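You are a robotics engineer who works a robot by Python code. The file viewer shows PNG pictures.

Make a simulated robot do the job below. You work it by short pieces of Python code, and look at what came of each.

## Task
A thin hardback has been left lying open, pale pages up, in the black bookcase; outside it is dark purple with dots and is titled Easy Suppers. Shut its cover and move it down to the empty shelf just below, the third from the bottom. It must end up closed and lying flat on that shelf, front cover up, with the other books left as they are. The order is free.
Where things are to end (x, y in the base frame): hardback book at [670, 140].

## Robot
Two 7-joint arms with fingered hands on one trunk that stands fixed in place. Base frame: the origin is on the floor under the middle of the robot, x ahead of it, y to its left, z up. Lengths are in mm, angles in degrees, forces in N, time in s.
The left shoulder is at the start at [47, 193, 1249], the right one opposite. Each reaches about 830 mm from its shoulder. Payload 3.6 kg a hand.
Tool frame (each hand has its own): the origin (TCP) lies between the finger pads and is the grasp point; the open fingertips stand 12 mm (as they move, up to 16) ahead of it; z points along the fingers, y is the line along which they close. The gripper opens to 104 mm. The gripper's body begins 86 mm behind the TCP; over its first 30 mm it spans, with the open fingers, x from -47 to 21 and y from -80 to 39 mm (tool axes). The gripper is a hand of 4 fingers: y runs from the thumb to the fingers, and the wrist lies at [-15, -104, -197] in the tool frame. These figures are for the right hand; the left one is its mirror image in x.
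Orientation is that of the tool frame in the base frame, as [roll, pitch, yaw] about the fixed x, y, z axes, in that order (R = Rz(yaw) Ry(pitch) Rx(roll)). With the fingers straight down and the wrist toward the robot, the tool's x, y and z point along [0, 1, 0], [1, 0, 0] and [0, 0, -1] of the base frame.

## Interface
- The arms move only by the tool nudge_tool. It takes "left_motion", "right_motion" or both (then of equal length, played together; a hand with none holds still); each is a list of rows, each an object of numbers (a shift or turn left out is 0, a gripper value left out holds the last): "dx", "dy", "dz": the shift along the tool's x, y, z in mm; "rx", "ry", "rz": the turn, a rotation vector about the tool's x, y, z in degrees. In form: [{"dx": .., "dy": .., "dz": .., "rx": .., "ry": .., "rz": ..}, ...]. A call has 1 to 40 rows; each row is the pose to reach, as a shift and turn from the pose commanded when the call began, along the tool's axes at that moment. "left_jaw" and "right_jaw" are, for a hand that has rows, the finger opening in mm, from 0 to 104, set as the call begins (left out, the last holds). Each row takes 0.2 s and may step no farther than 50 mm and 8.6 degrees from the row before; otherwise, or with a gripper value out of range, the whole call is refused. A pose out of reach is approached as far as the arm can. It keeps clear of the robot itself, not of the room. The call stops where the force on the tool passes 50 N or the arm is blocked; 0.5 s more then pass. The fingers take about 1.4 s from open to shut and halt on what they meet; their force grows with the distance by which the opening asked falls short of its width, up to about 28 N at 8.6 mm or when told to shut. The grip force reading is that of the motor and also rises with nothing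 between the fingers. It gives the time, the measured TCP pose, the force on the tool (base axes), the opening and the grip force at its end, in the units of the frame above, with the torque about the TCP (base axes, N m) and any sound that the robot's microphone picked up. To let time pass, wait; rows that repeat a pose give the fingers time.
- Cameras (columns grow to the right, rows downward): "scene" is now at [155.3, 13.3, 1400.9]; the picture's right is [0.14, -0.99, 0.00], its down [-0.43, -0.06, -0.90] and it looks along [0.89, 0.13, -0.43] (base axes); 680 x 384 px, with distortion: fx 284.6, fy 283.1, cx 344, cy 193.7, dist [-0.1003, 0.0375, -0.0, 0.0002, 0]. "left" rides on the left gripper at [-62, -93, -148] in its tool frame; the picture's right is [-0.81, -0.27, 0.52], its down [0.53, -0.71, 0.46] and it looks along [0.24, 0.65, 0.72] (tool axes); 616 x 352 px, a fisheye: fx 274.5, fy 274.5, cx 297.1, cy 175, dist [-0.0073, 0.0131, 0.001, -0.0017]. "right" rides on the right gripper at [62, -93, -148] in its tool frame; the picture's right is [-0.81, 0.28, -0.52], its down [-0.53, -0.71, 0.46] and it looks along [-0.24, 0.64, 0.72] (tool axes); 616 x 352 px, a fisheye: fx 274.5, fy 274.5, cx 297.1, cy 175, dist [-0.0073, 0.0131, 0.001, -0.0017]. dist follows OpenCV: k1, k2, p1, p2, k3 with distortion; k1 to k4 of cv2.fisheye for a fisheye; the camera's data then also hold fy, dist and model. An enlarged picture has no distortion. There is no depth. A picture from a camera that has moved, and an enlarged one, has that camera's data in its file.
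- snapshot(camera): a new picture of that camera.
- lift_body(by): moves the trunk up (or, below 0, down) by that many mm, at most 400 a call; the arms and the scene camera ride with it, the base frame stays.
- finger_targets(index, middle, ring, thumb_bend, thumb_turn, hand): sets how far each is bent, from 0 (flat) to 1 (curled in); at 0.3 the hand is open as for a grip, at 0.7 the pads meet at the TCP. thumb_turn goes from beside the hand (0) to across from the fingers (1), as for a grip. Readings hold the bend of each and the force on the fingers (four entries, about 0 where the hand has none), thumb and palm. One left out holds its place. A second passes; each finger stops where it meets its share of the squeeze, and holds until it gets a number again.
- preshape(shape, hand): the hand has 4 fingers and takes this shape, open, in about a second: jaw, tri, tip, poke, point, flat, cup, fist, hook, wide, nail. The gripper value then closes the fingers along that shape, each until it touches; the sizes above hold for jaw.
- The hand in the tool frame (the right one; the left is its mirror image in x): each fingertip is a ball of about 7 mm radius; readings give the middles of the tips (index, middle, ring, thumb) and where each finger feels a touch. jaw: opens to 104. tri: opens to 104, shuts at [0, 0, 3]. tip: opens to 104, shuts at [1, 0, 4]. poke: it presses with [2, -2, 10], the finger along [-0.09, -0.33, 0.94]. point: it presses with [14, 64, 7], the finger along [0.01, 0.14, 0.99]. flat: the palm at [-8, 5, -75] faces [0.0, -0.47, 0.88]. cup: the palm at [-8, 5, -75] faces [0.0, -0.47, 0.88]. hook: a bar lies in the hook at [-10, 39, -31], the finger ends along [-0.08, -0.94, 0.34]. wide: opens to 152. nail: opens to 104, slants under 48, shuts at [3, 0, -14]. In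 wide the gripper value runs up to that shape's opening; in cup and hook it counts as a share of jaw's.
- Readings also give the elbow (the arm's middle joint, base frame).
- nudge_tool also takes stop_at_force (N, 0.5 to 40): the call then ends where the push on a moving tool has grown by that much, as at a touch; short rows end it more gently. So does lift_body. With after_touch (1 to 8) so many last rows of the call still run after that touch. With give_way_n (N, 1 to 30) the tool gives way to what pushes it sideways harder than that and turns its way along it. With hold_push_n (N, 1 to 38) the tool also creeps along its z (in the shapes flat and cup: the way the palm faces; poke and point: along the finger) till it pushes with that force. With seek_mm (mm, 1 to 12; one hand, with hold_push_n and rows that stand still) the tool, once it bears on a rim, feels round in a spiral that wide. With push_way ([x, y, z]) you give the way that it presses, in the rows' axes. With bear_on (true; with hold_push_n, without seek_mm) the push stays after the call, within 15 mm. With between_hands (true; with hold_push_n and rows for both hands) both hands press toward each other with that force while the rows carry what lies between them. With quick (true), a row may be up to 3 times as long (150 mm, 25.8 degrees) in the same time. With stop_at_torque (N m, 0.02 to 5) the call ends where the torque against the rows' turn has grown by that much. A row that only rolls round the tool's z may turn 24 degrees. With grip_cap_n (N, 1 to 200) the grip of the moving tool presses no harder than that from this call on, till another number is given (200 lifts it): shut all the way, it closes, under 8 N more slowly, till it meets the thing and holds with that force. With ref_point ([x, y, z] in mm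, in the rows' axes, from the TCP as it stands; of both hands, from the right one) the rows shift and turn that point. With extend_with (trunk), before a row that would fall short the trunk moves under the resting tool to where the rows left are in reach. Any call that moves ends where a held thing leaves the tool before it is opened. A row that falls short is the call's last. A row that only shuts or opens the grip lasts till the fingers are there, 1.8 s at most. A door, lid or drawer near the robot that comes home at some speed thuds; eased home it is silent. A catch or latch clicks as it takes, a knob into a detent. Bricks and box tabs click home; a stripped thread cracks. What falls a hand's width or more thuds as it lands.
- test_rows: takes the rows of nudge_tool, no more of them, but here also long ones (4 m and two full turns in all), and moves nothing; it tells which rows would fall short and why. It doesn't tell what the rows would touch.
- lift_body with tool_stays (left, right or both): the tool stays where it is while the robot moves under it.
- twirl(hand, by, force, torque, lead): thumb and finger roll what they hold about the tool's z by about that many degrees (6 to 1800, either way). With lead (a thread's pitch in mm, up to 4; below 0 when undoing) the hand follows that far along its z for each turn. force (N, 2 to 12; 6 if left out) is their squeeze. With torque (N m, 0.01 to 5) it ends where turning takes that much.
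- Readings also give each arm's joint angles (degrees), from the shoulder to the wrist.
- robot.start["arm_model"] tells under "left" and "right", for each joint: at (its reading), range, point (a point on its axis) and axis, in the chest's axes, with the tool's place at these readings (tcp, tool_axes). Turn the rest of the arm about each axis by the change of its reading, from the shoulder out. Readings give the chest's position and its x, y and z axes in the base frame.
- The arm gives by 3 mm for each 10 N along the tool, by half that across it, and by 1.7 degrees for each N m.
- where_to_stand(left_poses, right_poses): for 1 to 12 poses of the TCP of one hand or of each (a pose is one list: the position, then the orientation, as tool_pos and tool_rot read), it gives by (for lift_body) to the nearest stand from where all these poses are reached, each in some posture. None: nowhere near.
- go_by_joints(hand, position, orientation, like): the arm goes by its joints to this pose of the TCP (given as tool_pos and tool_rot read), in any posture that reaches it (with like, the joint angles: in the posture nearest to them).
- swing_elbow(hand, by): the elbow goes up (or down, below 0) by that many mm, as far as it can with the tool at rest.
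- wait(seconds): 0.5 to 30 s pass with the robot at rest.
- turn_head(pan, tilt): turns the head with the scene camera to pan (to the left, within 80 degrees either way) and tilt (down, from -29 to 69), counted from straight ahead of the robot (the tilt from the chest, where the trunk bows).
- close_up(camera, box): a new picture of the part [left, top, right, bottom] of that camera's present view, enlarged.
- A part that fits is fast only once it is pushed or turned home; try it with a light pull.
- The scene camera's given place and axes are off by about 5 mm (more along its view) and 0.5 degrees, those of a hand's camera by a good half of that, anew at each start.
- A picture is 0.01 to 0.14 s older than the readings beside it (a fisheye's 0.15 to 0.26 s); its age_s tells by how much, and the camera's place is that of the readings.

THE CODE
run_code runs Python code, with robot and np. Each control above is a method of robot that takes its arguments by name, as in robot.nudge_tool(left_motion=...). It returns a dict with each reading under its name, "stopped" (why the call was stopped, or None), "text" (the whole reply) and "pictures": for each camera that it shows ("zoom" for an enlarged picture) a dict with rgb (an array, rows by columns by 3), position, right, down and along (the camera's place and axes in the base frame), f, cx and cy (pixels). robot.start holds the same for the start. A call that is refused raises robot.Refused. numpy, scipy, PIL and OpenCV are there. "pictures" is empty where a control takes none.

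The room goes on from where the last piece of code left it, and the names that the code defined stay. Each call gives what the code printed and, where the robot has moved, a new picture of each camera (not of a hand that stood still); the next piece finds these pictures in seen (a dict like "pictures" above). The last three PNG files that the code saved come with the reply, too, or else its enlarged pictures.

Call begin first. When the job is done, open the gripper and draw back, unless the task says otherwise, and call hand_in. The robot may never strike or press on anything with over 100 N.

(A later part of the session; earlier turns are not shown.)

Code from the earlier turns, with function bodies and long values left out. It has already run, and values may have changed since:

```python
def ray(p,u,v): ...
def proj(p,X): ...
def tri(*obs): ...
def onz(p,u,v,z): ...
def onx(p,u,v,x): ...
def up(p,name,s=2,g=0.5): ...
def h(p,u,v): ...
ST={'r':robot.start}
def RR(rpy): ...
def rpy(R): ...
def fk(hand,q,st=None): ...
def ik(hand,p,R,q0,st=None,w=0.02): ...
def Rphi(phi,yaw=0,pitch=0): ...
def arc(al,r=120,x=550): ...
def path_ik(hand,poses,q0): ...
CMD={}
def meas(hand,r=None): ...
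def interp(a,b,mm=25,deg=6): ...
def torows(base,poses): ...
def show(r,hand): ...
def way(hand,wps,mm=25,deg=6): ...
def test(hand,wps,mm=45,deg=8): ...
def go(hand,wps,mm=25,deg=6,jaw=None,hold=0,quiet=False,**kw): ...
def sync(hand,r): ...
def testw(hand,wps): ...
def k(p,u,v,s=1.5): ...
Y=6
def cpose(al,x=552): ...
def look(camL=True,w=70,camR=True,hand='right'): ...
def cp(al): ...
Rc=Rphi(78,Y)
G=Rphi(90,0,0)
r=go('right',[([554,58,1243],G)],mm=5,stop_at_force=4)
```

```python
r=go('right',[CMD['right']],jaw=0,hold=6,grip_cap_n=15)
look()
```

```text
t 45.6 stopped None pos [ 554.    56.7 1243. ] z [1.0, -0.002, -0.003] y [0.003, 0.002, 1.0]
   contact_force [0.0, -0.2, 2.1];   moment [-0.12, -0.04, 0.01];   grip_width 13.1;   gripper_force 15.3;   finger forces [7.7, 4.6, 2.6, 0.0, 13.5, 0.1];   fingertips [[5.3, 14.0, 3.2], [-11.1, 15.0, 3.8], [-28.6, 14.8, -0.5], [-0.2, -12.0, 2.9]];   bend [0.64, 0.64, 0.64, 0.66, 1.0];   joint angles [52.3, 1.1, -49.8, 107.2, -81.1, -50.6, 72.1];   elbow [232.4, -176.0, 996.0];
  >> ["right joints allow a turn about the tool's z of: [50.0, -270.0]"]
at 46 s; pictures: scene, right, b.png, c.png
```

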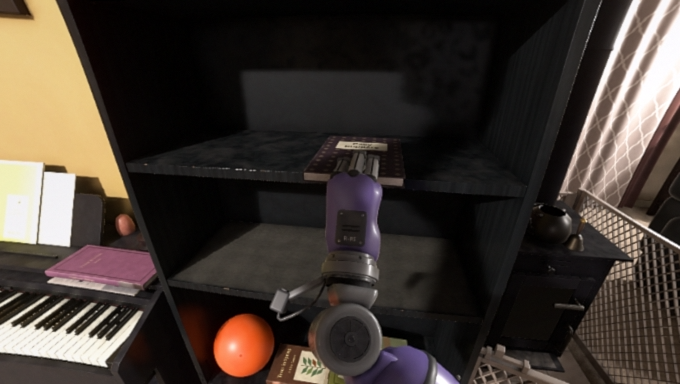

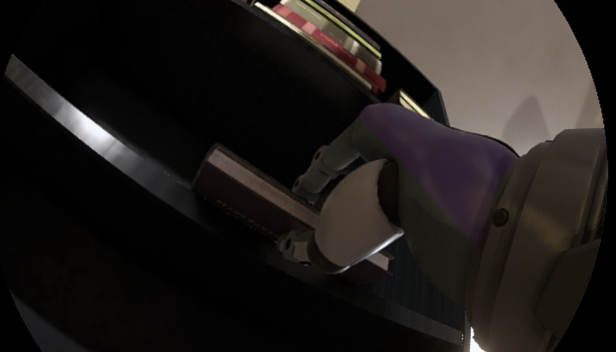

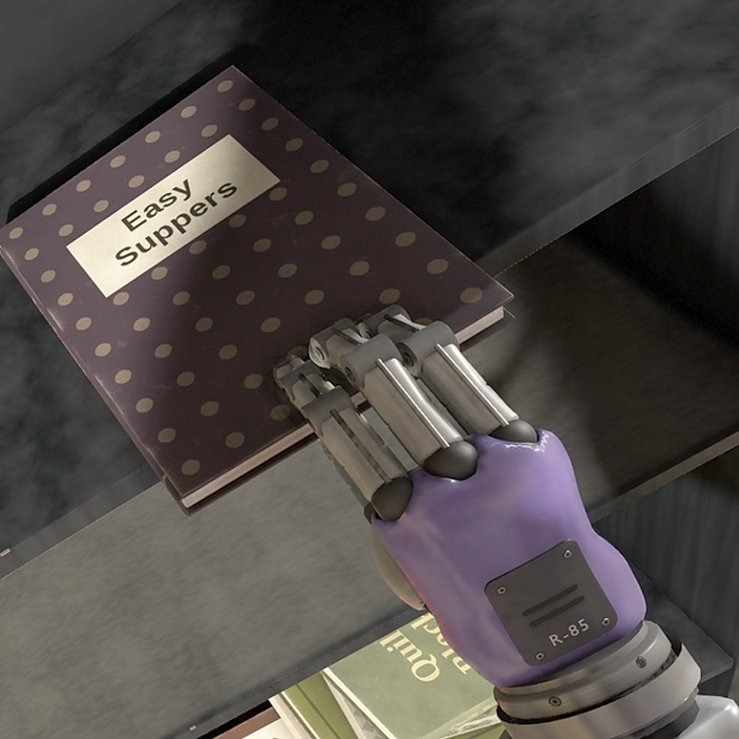

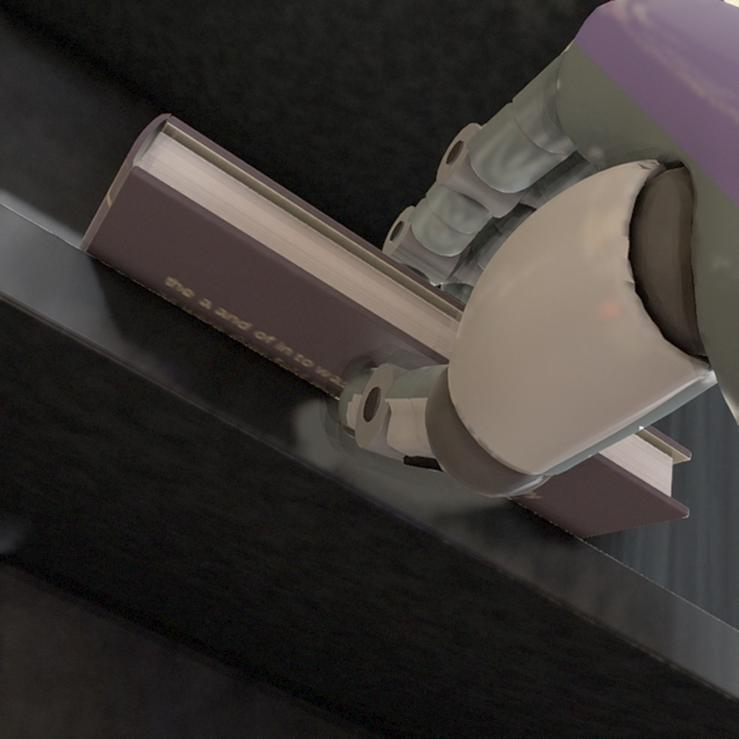

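```python
r=go('right',[([552,58,1244.5],G),([516,58,1244.5],G)],mm=4,hold=3)
look()
```

```text
t 48.9 stopped None pos [ 515.3   57.4 1244.6] z [1.0, -0.0, -0.005] y [0.005, 0.002, 1.0]
   contact_force [1.9, 0.0, -2.1];   moment [-0.08, -0.01, 0.02];   grip_width 12.7;   gripper_force 15.7;   finger forces [6.8, 3.6, 2.2, 0.0, 14.8, 0.0];   fingertips [[4.7, 12.8, 3.9], [-12.0, 14.1, 3.6], [-28.0, 13.9, -0.1], [-0.8, -12.8, 3.8]];   bend [0.65, 0.65, 0.66, 0.65, 1.0];   joint angles [48.8, 1.7, -52.7, 114.6, -80.8, -53.3, 66.5];   elbow [213.7, -180.9, 985.6];
  >> ["right joints allow a turn about the tool's z of: [50.0, -270.0]"]
at 49 s; pictures: scene, right, b.png, c.png
```

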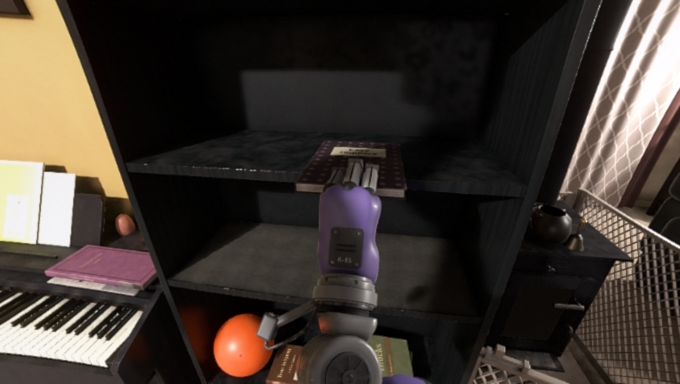

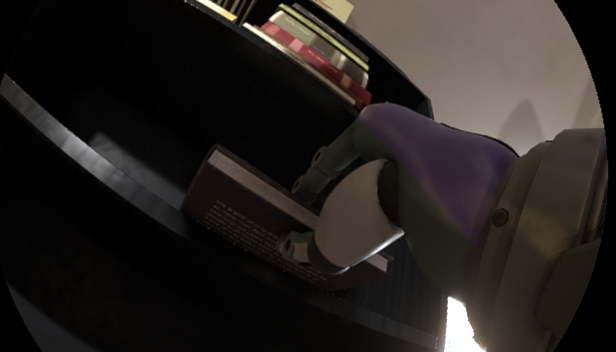

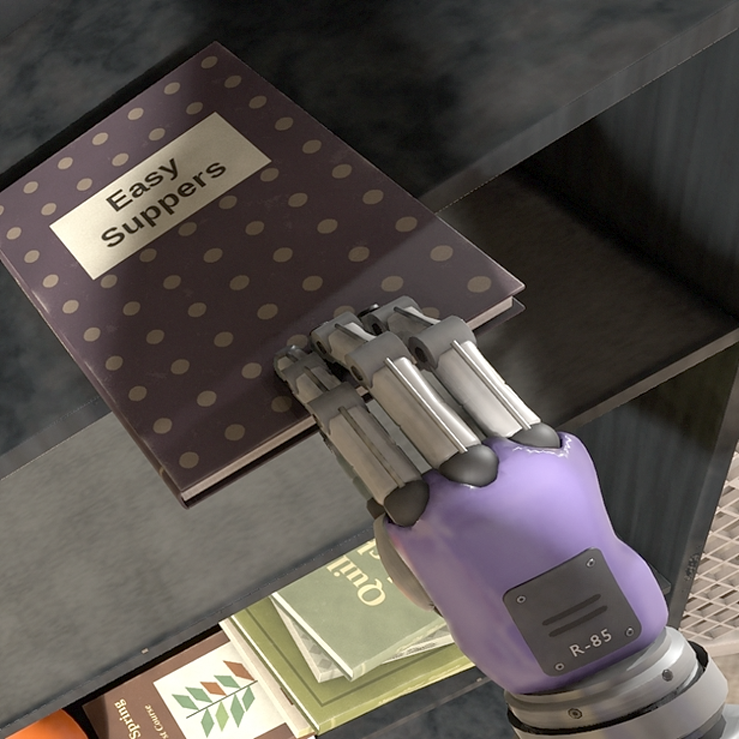

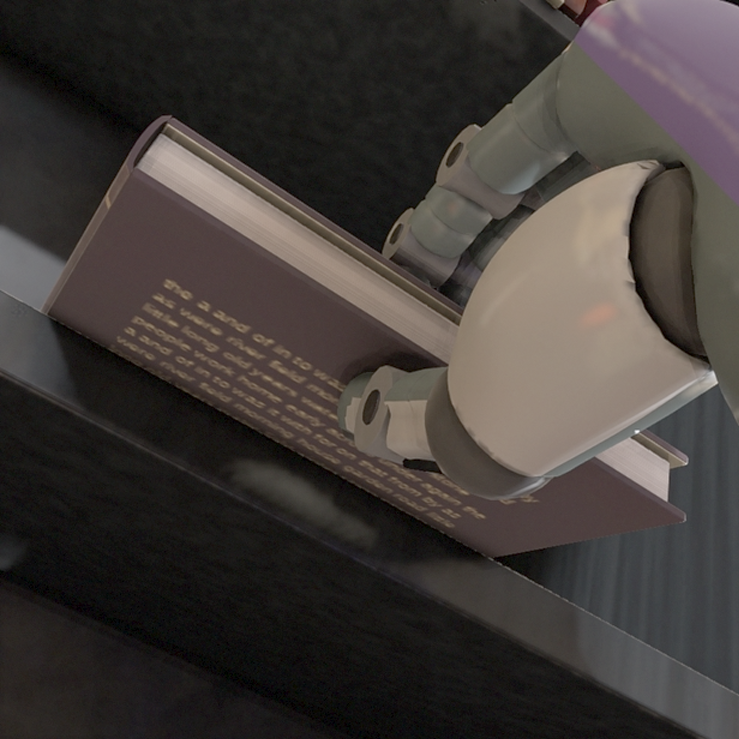

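```python
zr=ST['zr']
for q in [(48,313),(495,557),(134,167),(686,520)]: print(q,onz(*k(zr,*q,1.2),1235))
zl=ST['zl']
for q in [(218,41),(525,285),(180,492)]: print(q,onz(*k(zl,*q,1.2),1252))
r=go('right',[([516,58,1244],G)],jaw=38,hold=4,quiet=True)
r=go('right',[([558,58,1244],G)],mm=4,stop_at_force=2.5)
look()
```

```text
(48, 313) [ 571.7  128.4 1235. ]
(495, 557) [ 571.9  -21.9 1235. ]
(134, 167) [ 492.1  127.2 1235. ]
(686, 520) [ 497.3  -21.9 1235. ]
(218, 41) [ 715.9  -22.1 1252. ]
(525, 285) [ 503.2  -24.9 1252. ]
(180, 492) [ 500.5  124.  1252. ]
t 53.8 stopped None pos [ 557.4   55.5 1244.8] z [1.0, -0.002, -0.005] y [0.005, -0.002, 1.0]
   contact_force [-0.3, -0.1, 0.1];   moment [0.02, 0.02, 0.03];   grip_width 37.5;   gripper_force 0.1;   finger forces [0.1, 0.1, 0.0, 0.0, 0.0, 0.0];   fingertips [[5.9, 25.1, 3.9], [-10.6, 25.8, 3.9], [-26.9, 27.3, 0.6], [-0.4, -26.5, 2.8]];   bend [0.56, 0.56, 0.55, 0.55, 1.0];   joint angles [52.8, 1.0, -49.7, 106.6, -80.8, -50.6, 72.4];   elbow [231.3, -175.1, 998.2];
  >> ["right joints allow a turn about the tool's z of: [50.0, -260.0]"]
at 54 s; pictures: scene, right, b.png, c.png
```

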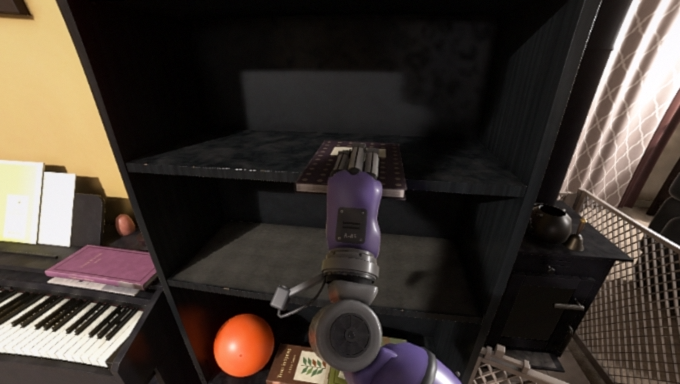

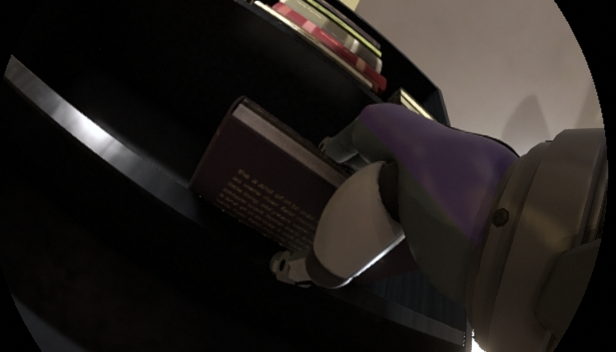

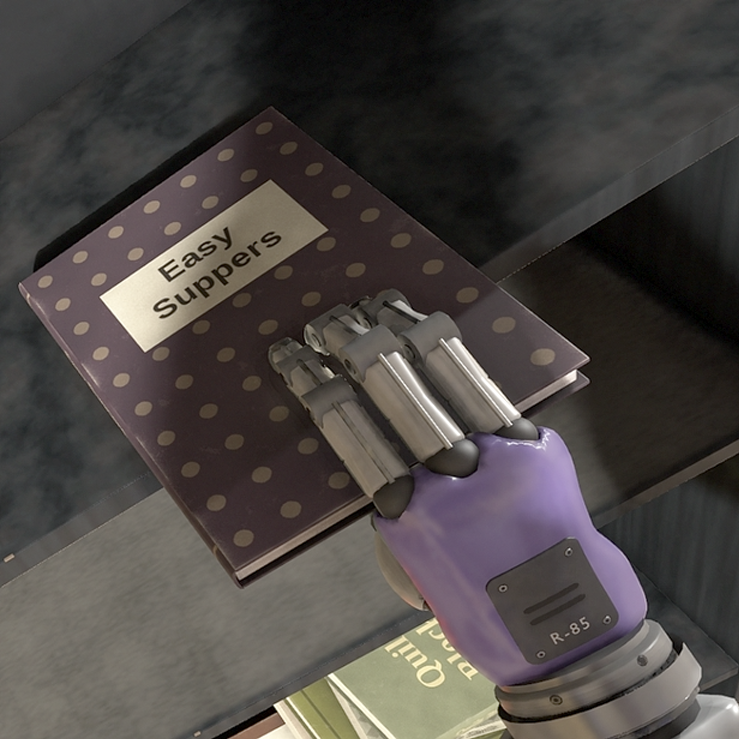

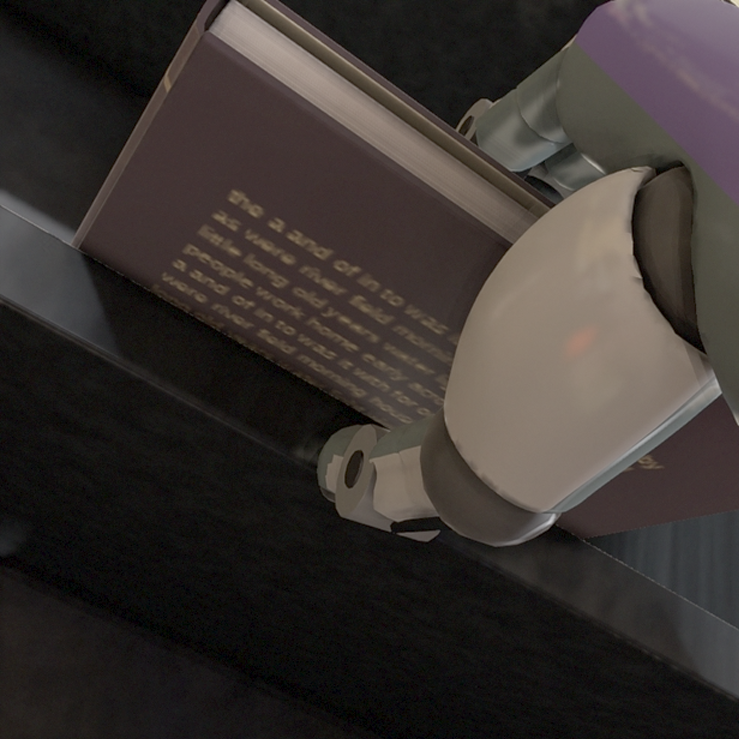

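```python
G8=Rphi(90,0,-8)
r=go('right',[([556,53,1244],G8)],mm=3,deg=2,stop_at_force=3,quiet=True)
r=go('right',[CMD['right']],jaw=0,hold=8,grip_cap_n=200)
look()
```

```text
t 58.2 stopped None pos [ 554.9   53.3 1245.3] z [0.991, 0.001, 0.137] y [-0.137, 0.009, 0.99]
   contact_force [-0.4, 0.9, 2.0];   moment [-0.18, 0.07, 0.03];   grip_width 9.3;   gripper_force 27.9;   finger forces [15.3, 7.2, 6.4, 0.0, 27.0, 0.1];   fingertips [[6.2, 11.4, 4.2], [-9.7, 11.7, 3.4], [-27.8, 11.5, 1.5], [0.3, -14.1, 1.8]];   bend [0.66, 0.67, 0.66, 0.64, 1.0];   joint angles [54.3, 4.4, -52.4, 102.5, -93.4, -51.8, 86.2];   elbow [241.7, -192.4, 1005.2];
  >> ["right joints allow a turn about the tool's z of: [60.0, -260.0]"]
at 58 s; pictures: scene, right, b.png, c.png
```

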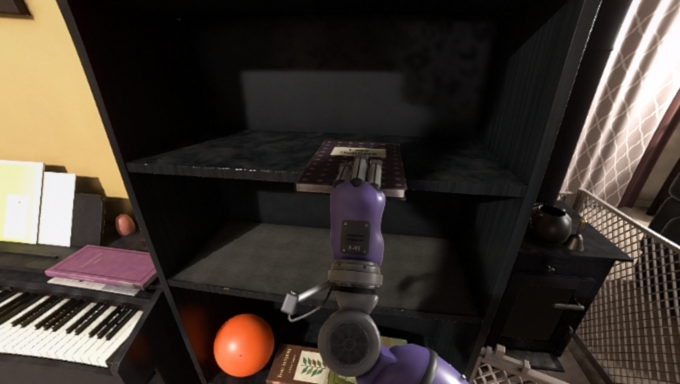

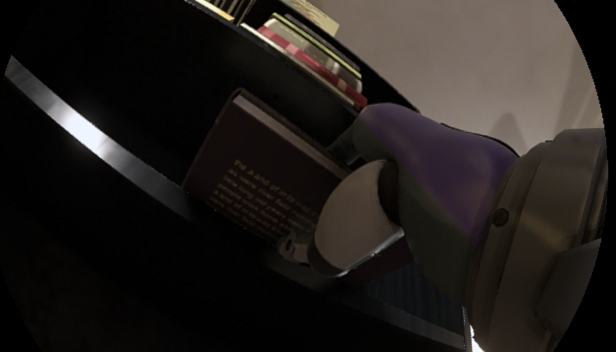

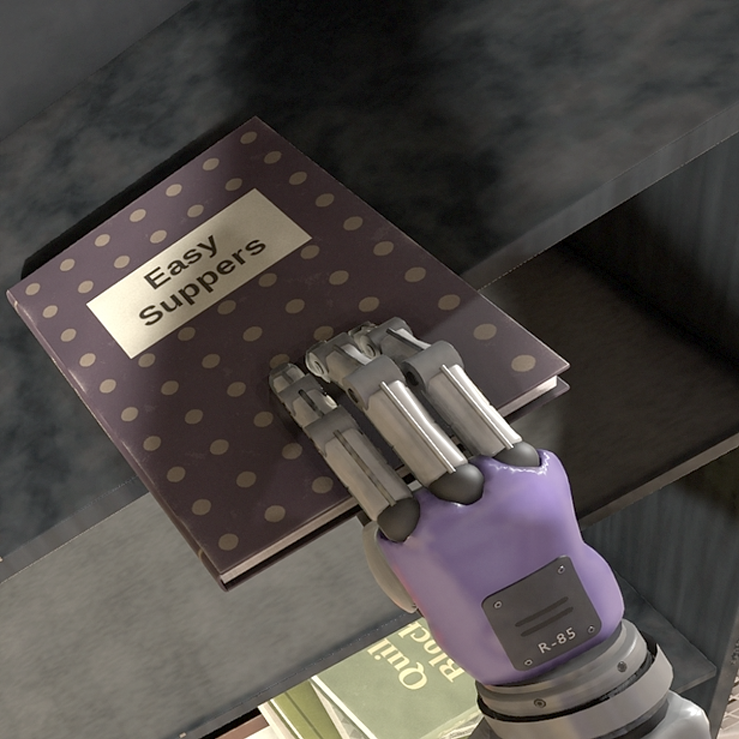

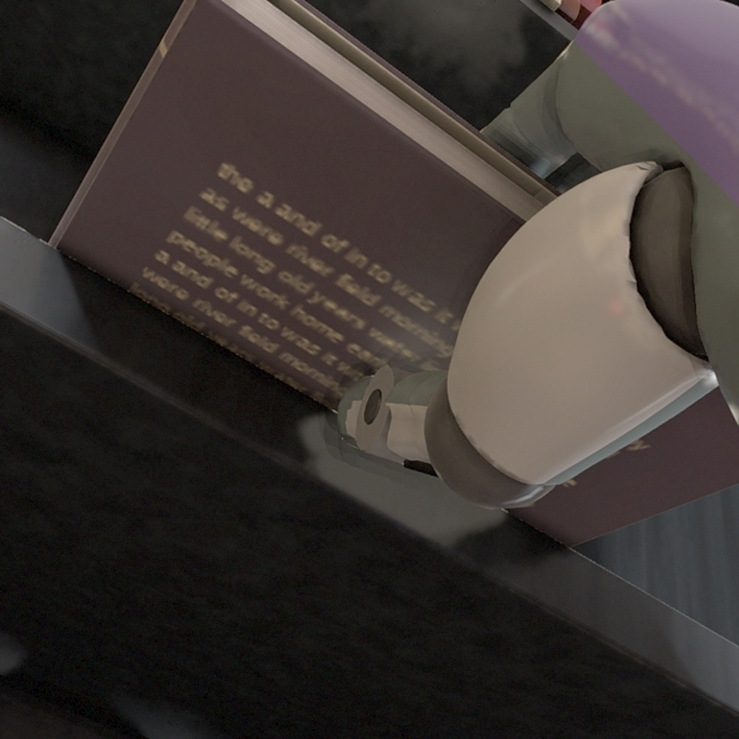

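```python
r=go('right',[([556,53,1269],G8)],mm=3,hold=6)
look()
r=robot.close_up(camera="scene",box=[270,110,440,210]); ST['zs']=r['pictures']['zoom']; up(ST['zs'],'a.png',1.5,0.6)
```

```text
t 61.3 stopped None pos [ 555.6   53.  1269.5] z [0.991, -0.0, 0.134] y [-0.134, -0.0, 0.991]
   contact_force [-0.6, -0.2, -2.8];   moment [0.02, 0.16, 0.01];   grip_width 8.5;   gripper_force 27.9;   finger forces [15.4, 6.9, 3.1, 0.1, 28.9, 0.0];   fingertips [[4.9, 12.3, 5.4], [-11.3, 11.3, 4.7], [-26.9, 9.4, -1.7], [0.4, -14.1, 2.1]];   bend [0.65, 0.68, 0.69, 0.64, 1.0];   joint angles [55.5, 2.8, -50.5, 104.3, -89.7, -50.1, 81.6];   elbow [246.7, -186.9, 1004.9];
  >> ["right joints allow a turn about the tool's z of: [60.0, -260.0]"]
at 61 s; pictures: scene, right, b.png, c.png, a.png
```

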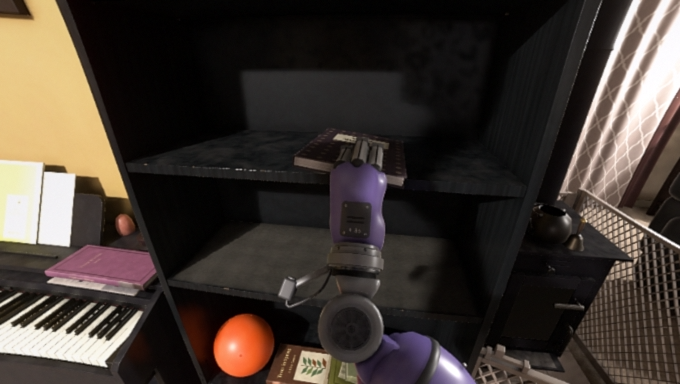

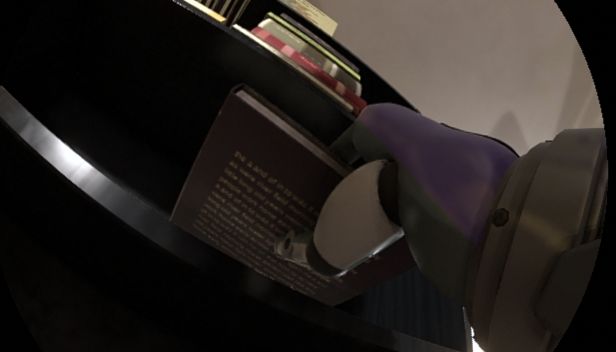

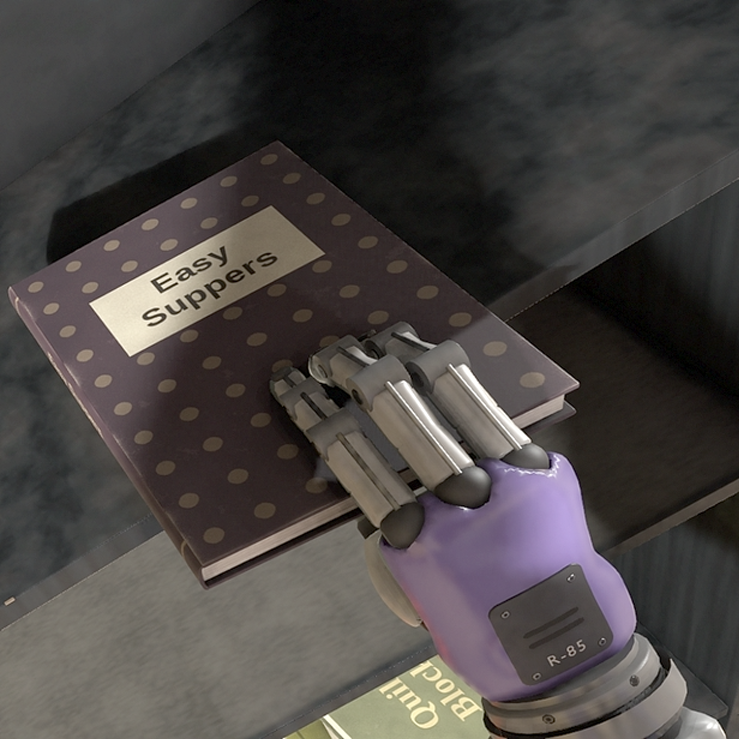

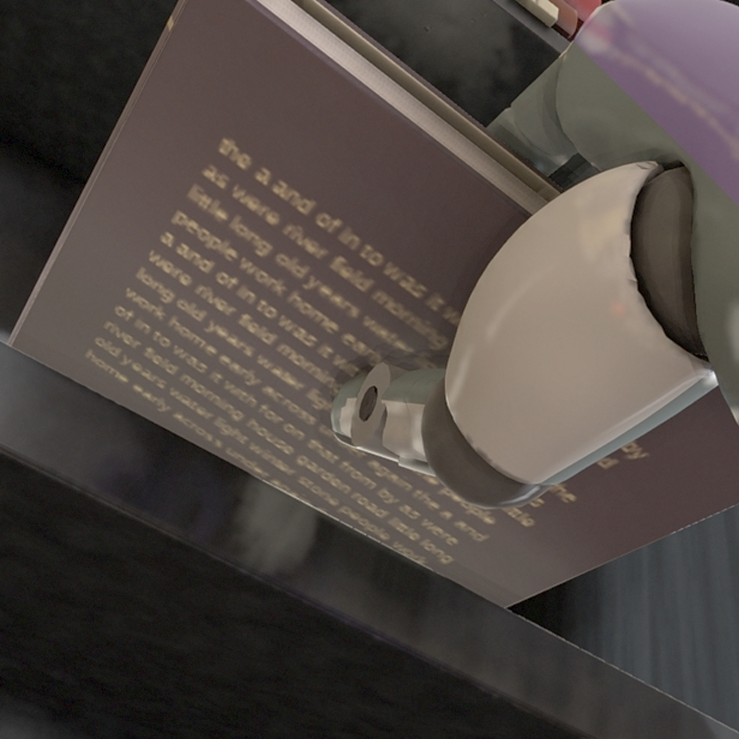

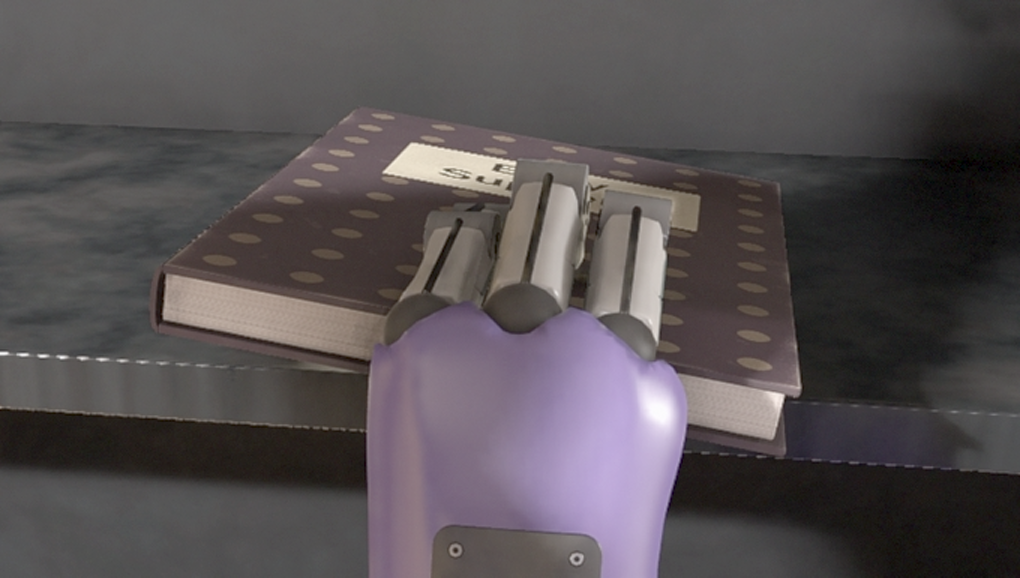

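```python
zl,zs=ST['zl'],ST['zs']
C={}
for n,a,b in [('FL',(12,286),(361,107)),('FR',(279,141),(779,183)),('NR',(579,383),(801,391)),('NL',(201,567),(163,267))]:
    C[n],e=tri(k(zl,*a,1.2),k(zs,*b,1.5));print(n,C[n],e)
ex=(C['FL']+C['FR']-C['NL']-C['NR']);ey=(C['FL']-C['FR']+C['NL']-C['NR'])
print('pitch up',np.degrees(np.arctan2(ex[2],ex[0])),'roll',np.degrees(np.arctan2(ey[2],ey[1])),'yaw',np.degrees(np.arctan2(ex[1],ex[0])))
G2=Rphi(83,0,-8)
r=go('right',[([556,53,1276],G2)],mm=3,deg=1.5,quiet=True)
a=robot.close_up(camera="right",box=[150,60,450,330])['pictures']['zoom']
r=robot.wait(seconds=6);ST['r']=r;show(r,'right')
b=robot.close_up(camera="right",box=[150,60,450,330])['pictures']['zoom']
up({'rgb':np.hstack([a['rgb'],b['rgb']])},'c.png',1,0.5)
look(camR=False)
r=robot.close_up(camera="scene",box=[270,110,440,210]); ST['zs']=r['pictures']['zoom']; up(ST['zs'],'a.png',1.5,0.6)
```

```text
FL [ 719.   121.2 1275.4] [2.6, 2.6]
FR [ 717.4  -27.1 1254. ] [2.6, 2.6]
NR [ 503.8  -22.3 1262.5] [3.3, 3.3]
NL [ 505.1  127.3 1284.5] [2.8, 2.8]
pitch up -2.3592704936417137 roll 8.282516568764322 yaw -1.454275360971934
t 68.8 stopped None pos [ 554.2   51.3 1275.5] z [0.99, 0.004, 0.142] y [-0.141, 0.123, 0.982]
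   contact_force [0.5, -0.4, -4.2];   moment [-0.03, 0.19, 0.01];   grip_width 7.9;   gripper_force 27.7;   finger forces [15.7, 6.2, 3.4, 0.0, 29.2, 0.0];   fingertips [[3.7, 10.9, 3.8], [-12.0, 11.0, 4.3], [-27.2, 10.8, -0.1], [-0.6, -15.0, 2.0]];   bend [0.66, 0.67, 0.68, 0.64, 1.0];   joint angles [56.4, 5.1, -49.9, 106.7, -85.6, -45.8, 74.0];   elbow [247.0, -202.1, 1010.2];
at 69 s; pictures: scene, right, c.png, b.png, a.png
```

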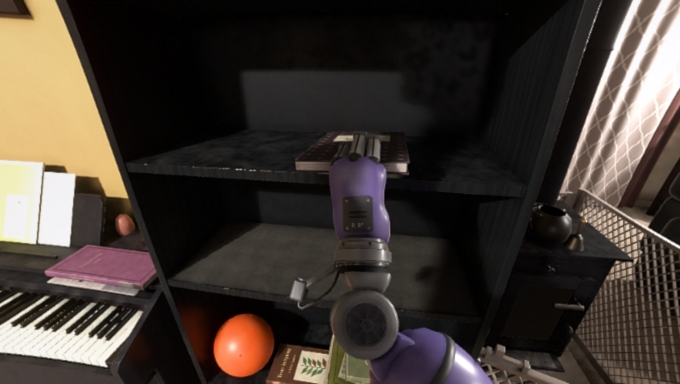

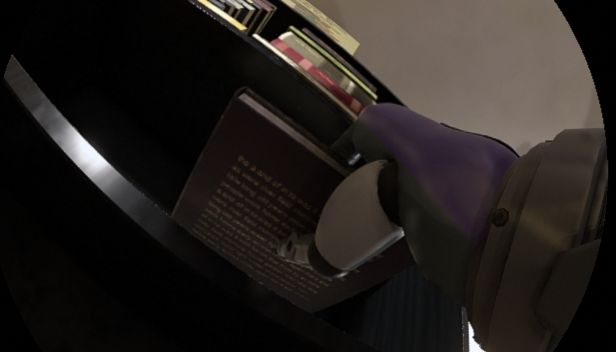

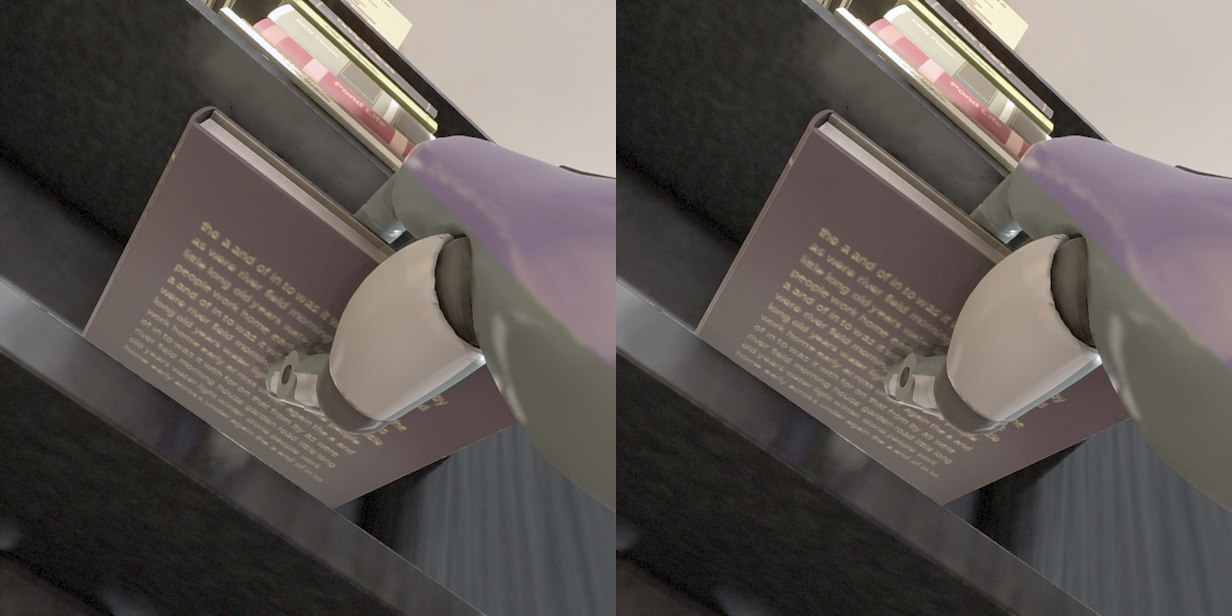

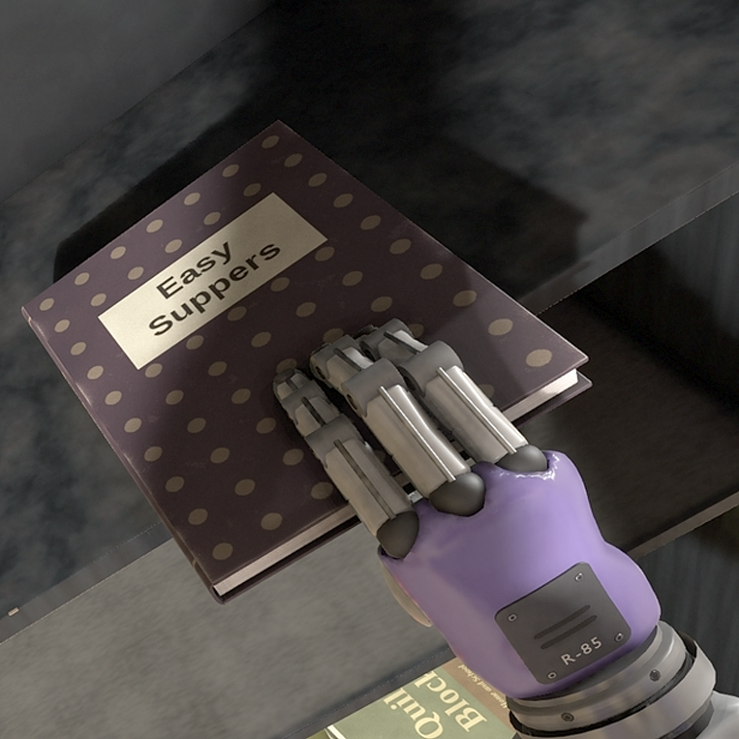

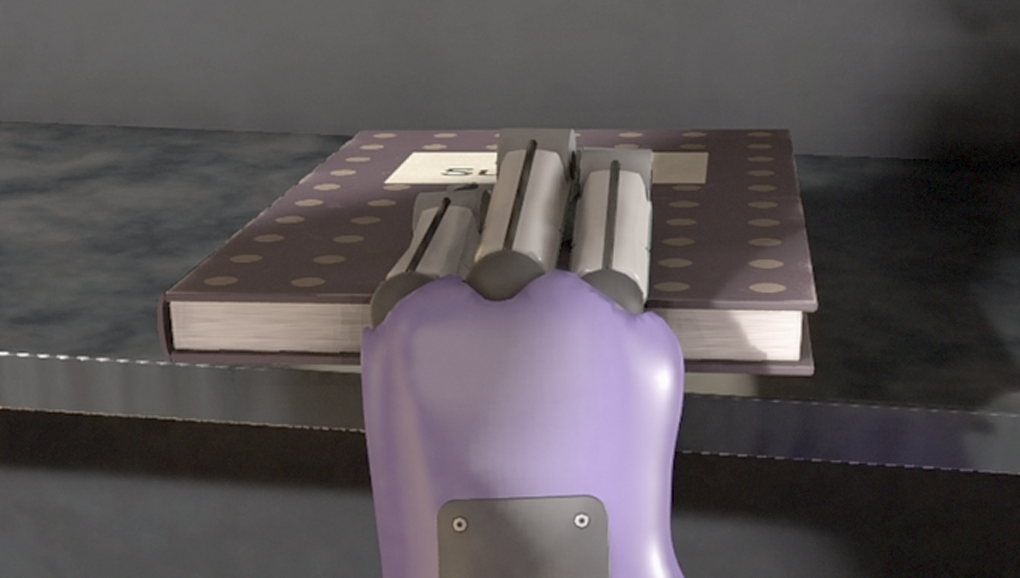

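```python
def bookpose(L,S):
    zl,zs=ST['zl'],ST['zs'];C={}
    for n,a,b in zip(['FL','FR','NR','NL'],L,S):
        C[n],e=tri(k(zl,*a,1.2),k(zs,*b,1.5));print(n,C[n],e)
    ex=(C['FL']+C['FR']-C['NL']-C['NR']);ey=(C['FL']-C['FR']+C['NL']-C['NR'])
    print('pitch up %.1f roll %.1f yaw %.1f'%(np.degrees(np.arctan2(ex[2],ex[0])),np.degrees(np.arctan2(ey[2],ey[1])),np.degrees(np.arctan2(ex[1],ex[0]))),'centre',sum(C.values())/4)
    return C
C=bookpose([(24,305),(279,121),(589,358),(212,585)],[(358,130),(789,129),(817,305),(166,295)])
G3=Rphi(86,0,-9)
r=go('right',[([556,53,1276],G3)],mm=3,deg=1.5,quiet=True)
a=robot.close_up(camera="right",box=[150,60,450,330])['pictures']['zoom']
r=robot.wait(seconds=6);ST['r']=r;show(r,'right')
b=robot.close_up(camera="right",box=[150,60,450,330])['pictures']['zoom']
up({'rgb':np.hstack([a['rgb'],b['rgb']])},'c.png',1,0.5)
look(camR=False)
r=robot.close_up(camera="scene",box=[270,110,440,210]); ST['zs']=r['pictures']['zoom']; up(ST['zs'],'a.png',1.5,0.6)
testw('right',[([380,53,1280],G3),([380,100,1200],G3),([380,140,1030],G3),([550,140,1010],G3)])
```

```text
FL [ 716.9  120.9 1268.1] [3.7, 3.7]
FR [ 716.2  -28.6 1273.1] [2.4, 2.4]
NR [ 502.9  -23.7 1283.5] [3.1, 3.1]
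NL [ 504.3  126.6 1277.9] [2.9, 2.9]
pitch up -2.7 roll -2.0 yaw -1.4 centre [ 610.1   48.8 1275.7]
t 75.6 stopped None pos [ 555.1   51.5 1275.7] z [0.988, -0.001, 0.156] y [-0.156, 0.073, 0.985]
   contact_force [-0.2, -0.5, -3.2];   moment [-0.02, 0.18, -0.03];   grip_width 8.2;   gripper_force 28.2;   finger forces [16.5, 6.1, 2.8, 0.1, 29.3, 0.0];   fingertips [[4.9, 10.7, 4.6], [-12.0, 11.0, 4.3], [-29.0, 10.1, -0.5], [-0.9, -15.3, 1.8]];   bend [0.66, 0.67, 0.68, 0.64, 1.0];   joint angles [56.3, 4.1, -50.2, 105.3, -88.8, -47.7, 78.1];   elbow [249.4, -194.1, 1010.8];
every row is in reach
right fingertips at the last pose, as now bent (base frame): [[551.0, 144.0, 1022.0], [551.0, 127.0, 1023.0], [547.0, 111.0, 1022.0], [553.0, 136.0, 996.0]]
at 76 s; pictures: scene, right, c.png, b.png, a.png
```

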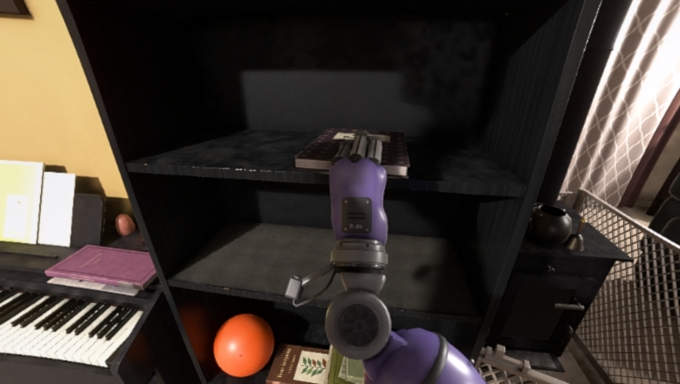

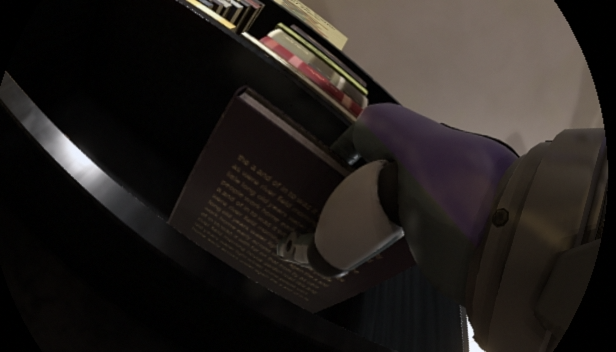

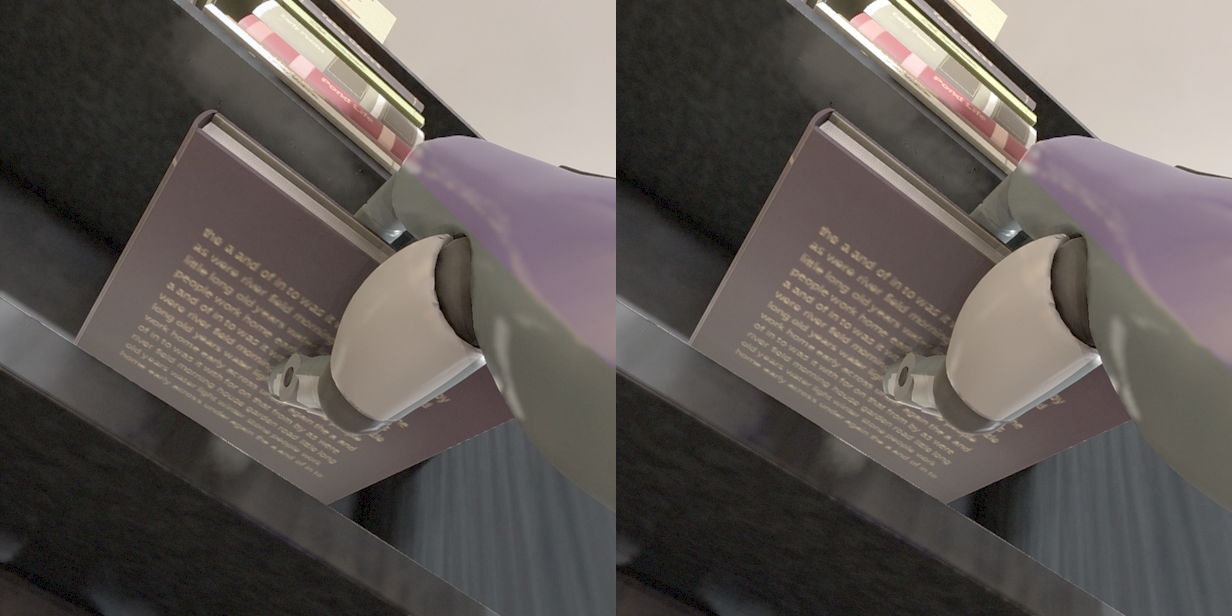

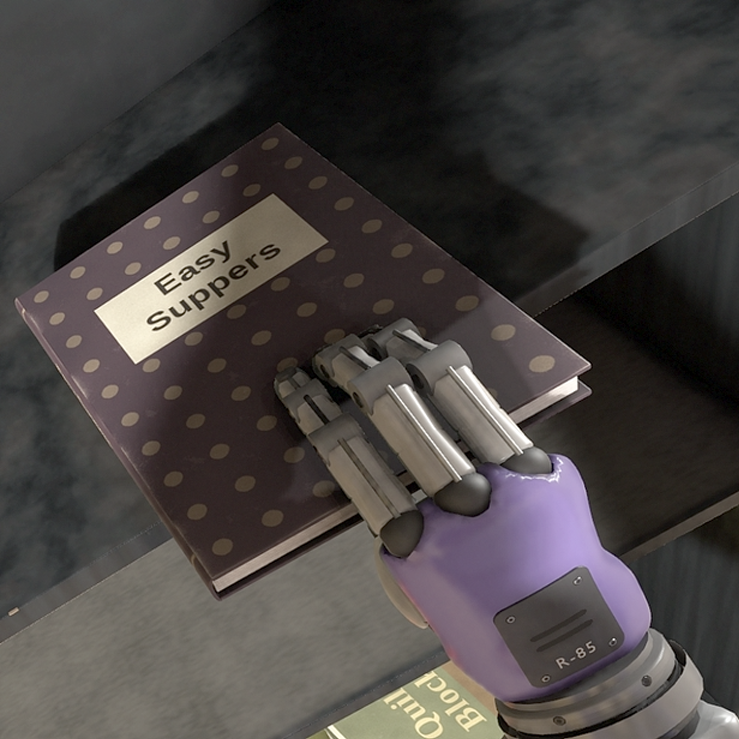

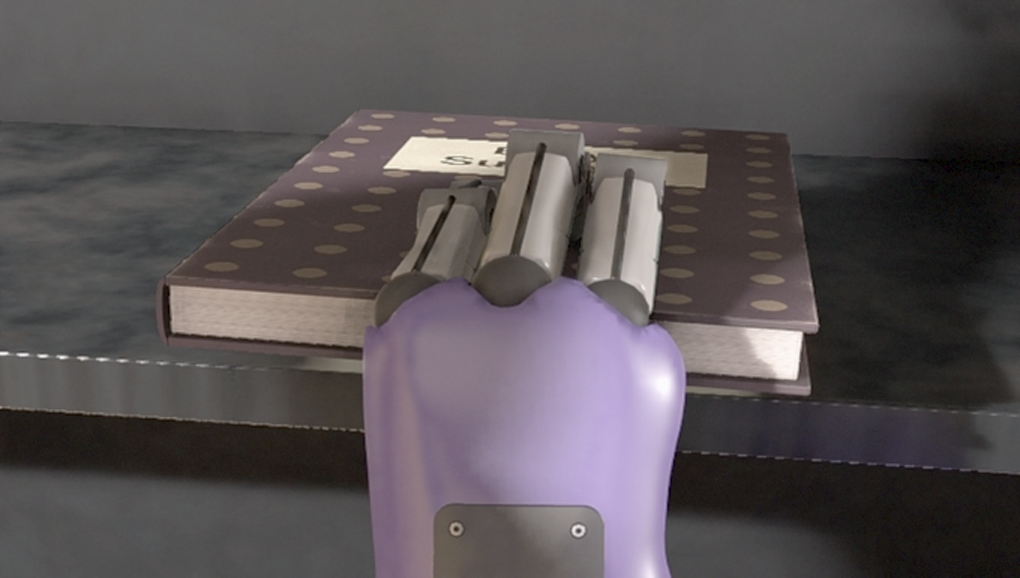

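```python
r=go('right',[([550,53,1278],G3)],mm=3,quiet=True)
r=go('right',[([390,60,1280],G3),([380,62,1280],G3)],mm=9)
look(w=90)
```

```text
t 81.0 stopped None pos [ 377.7   60.  1281.3] z [0.988, -0.005, 0.156] y [-0.155, 0.071, 0.985]
   contact_force [-0.4, 0.2, -4.3];   moment [0.0, 0.15, 0.0];   grip_width 8.4;   gripper_force 28.2;   finger forces [16.5, 6.2, 3.0, 0.1, 29.3, 0.0];   fingertips [[4.9, 10.7, 4.6], [-12.0, 11.0, 4.3], [-28.5, 10.7, -0.1], [-0.9, -15.3, 1.8]];   bend [0.67, 0.67, 0.68, 0.63, 1.0];   joint angles [40.3, 2.5, -65.6, 132.6, -93.6, -54.6, 52.7];   elbow [165.5, -179.9, 960.9];
  >> ["right joints allow a turn about the tool's z of: [60.0, -30.0]"]
at 81 s; pictures: scene, right, b.png, c.png
```

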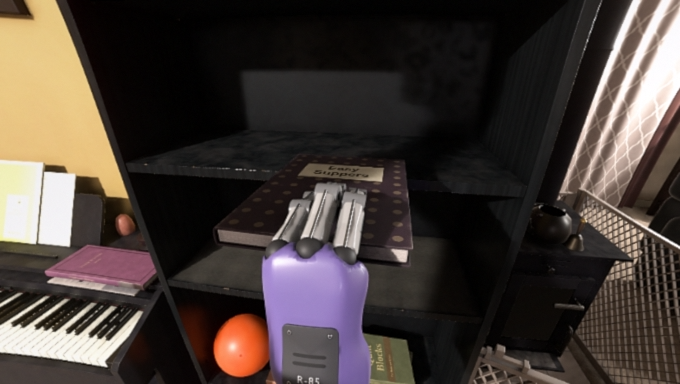

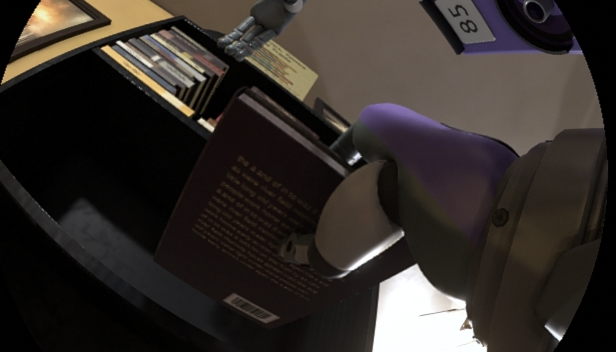

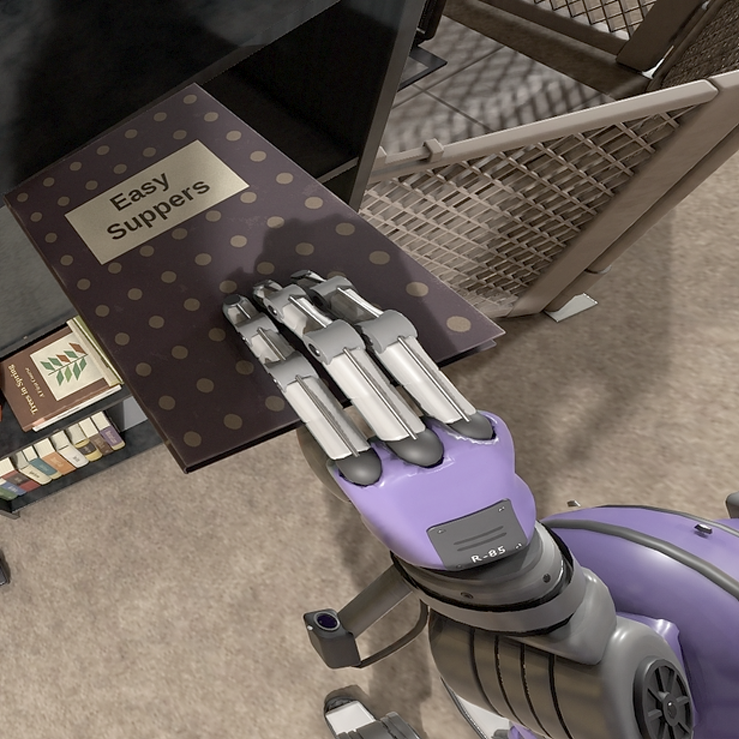

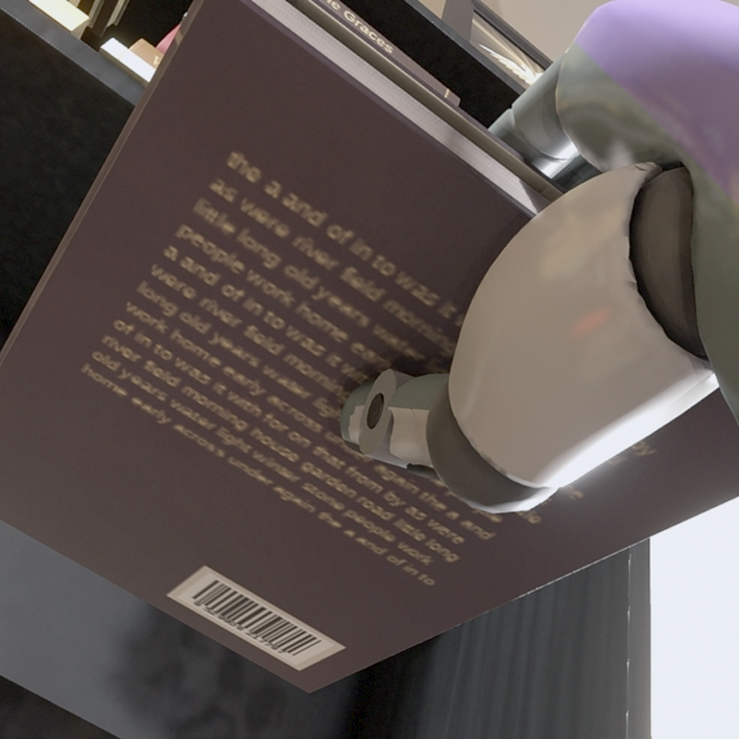

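```python
wp=[([380,62,1274],G3),([382,85,1170],G3),([400,110,1090],G3),([480,135,1050],G3)]
test('right',wp,mm=25)
r=go('right',wp[:1],mm=3,quiet=True)
r=go('right',wp[1:2],mm=9)
if not r['stopped']:
    r=go('right',wp[2:],mm=9)
look(w=80)
```

```text
14 every row is in reach
right fingertips at the last pose, as now bent (base frame): [[481.0, 139.0, 1062.0], [481.0, 122.0, 1063.0], [477.0, 106.0, 1063.0], [483.0, 132.0, 1036.0]]
t 84.4 stopped None pos [ 381.4   83.1 1171.2] z [0.988, -0.003, 0.156] y [-0.155, 0.071, 0.985]
   contact_force [-0.3, 0.0, -3.7];   moment [0.01, 0.21, -0.01];   grip_width 8.4;   gripper_force 28.2;   finger forces [16.4, 6.1, 3.0, 0.1, 29.3, 0.1];   fingertips [[4.9, 10.7, 4.6], [-12.0, 11.0, 4.3], [-28.5, 10.7, -0.1], [-0.9, -15.3, 1.8]];   bend [0.67, 0.67, 0.68, 0.63, 1.0];   joint angles [36.7, 8.1, -73.2, 116.7, -111.4, -65.2, 76.5];   elbow [147.3, -209.2, 953.2];
  >> ["right joints allow a turn about the tool's z of: [70.0, -80.0]"]
t 89.1 stopped None pos [ 478.2  134.3 1051.2] z [0.987, -0.002, 0.158] y [-0.157, 0.073, 0.985]
   contact_force [0.0, 0.9, -3.7];   moment [-0.01, 0.21, -0.02];   grip_width 8.3;   gripper_force 28.0;   finger forces [15.8, 5.9, 3.2, 0.0, 28.7, 0.1];   fingertips [[4.9, 10.7, 4.6], [-12.0, 11.0, 4.3], [-29.4, 11.2, -0.3], [-1.6, -15.2, 3.1]];   bend [0.67, 0.67, 0.68, 0.63, 1.0];   joint angles [46.2, -2.5, -74.6, 73.5, -114.3, -78.6, 105.3];   elbow [191.2, -152.5, 974.2];
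  >> ["right joints allow a turn about the tool's z of: [50.0, -60.0]"]
at 89 s; pictures: scene, right, b.png, c.png
```

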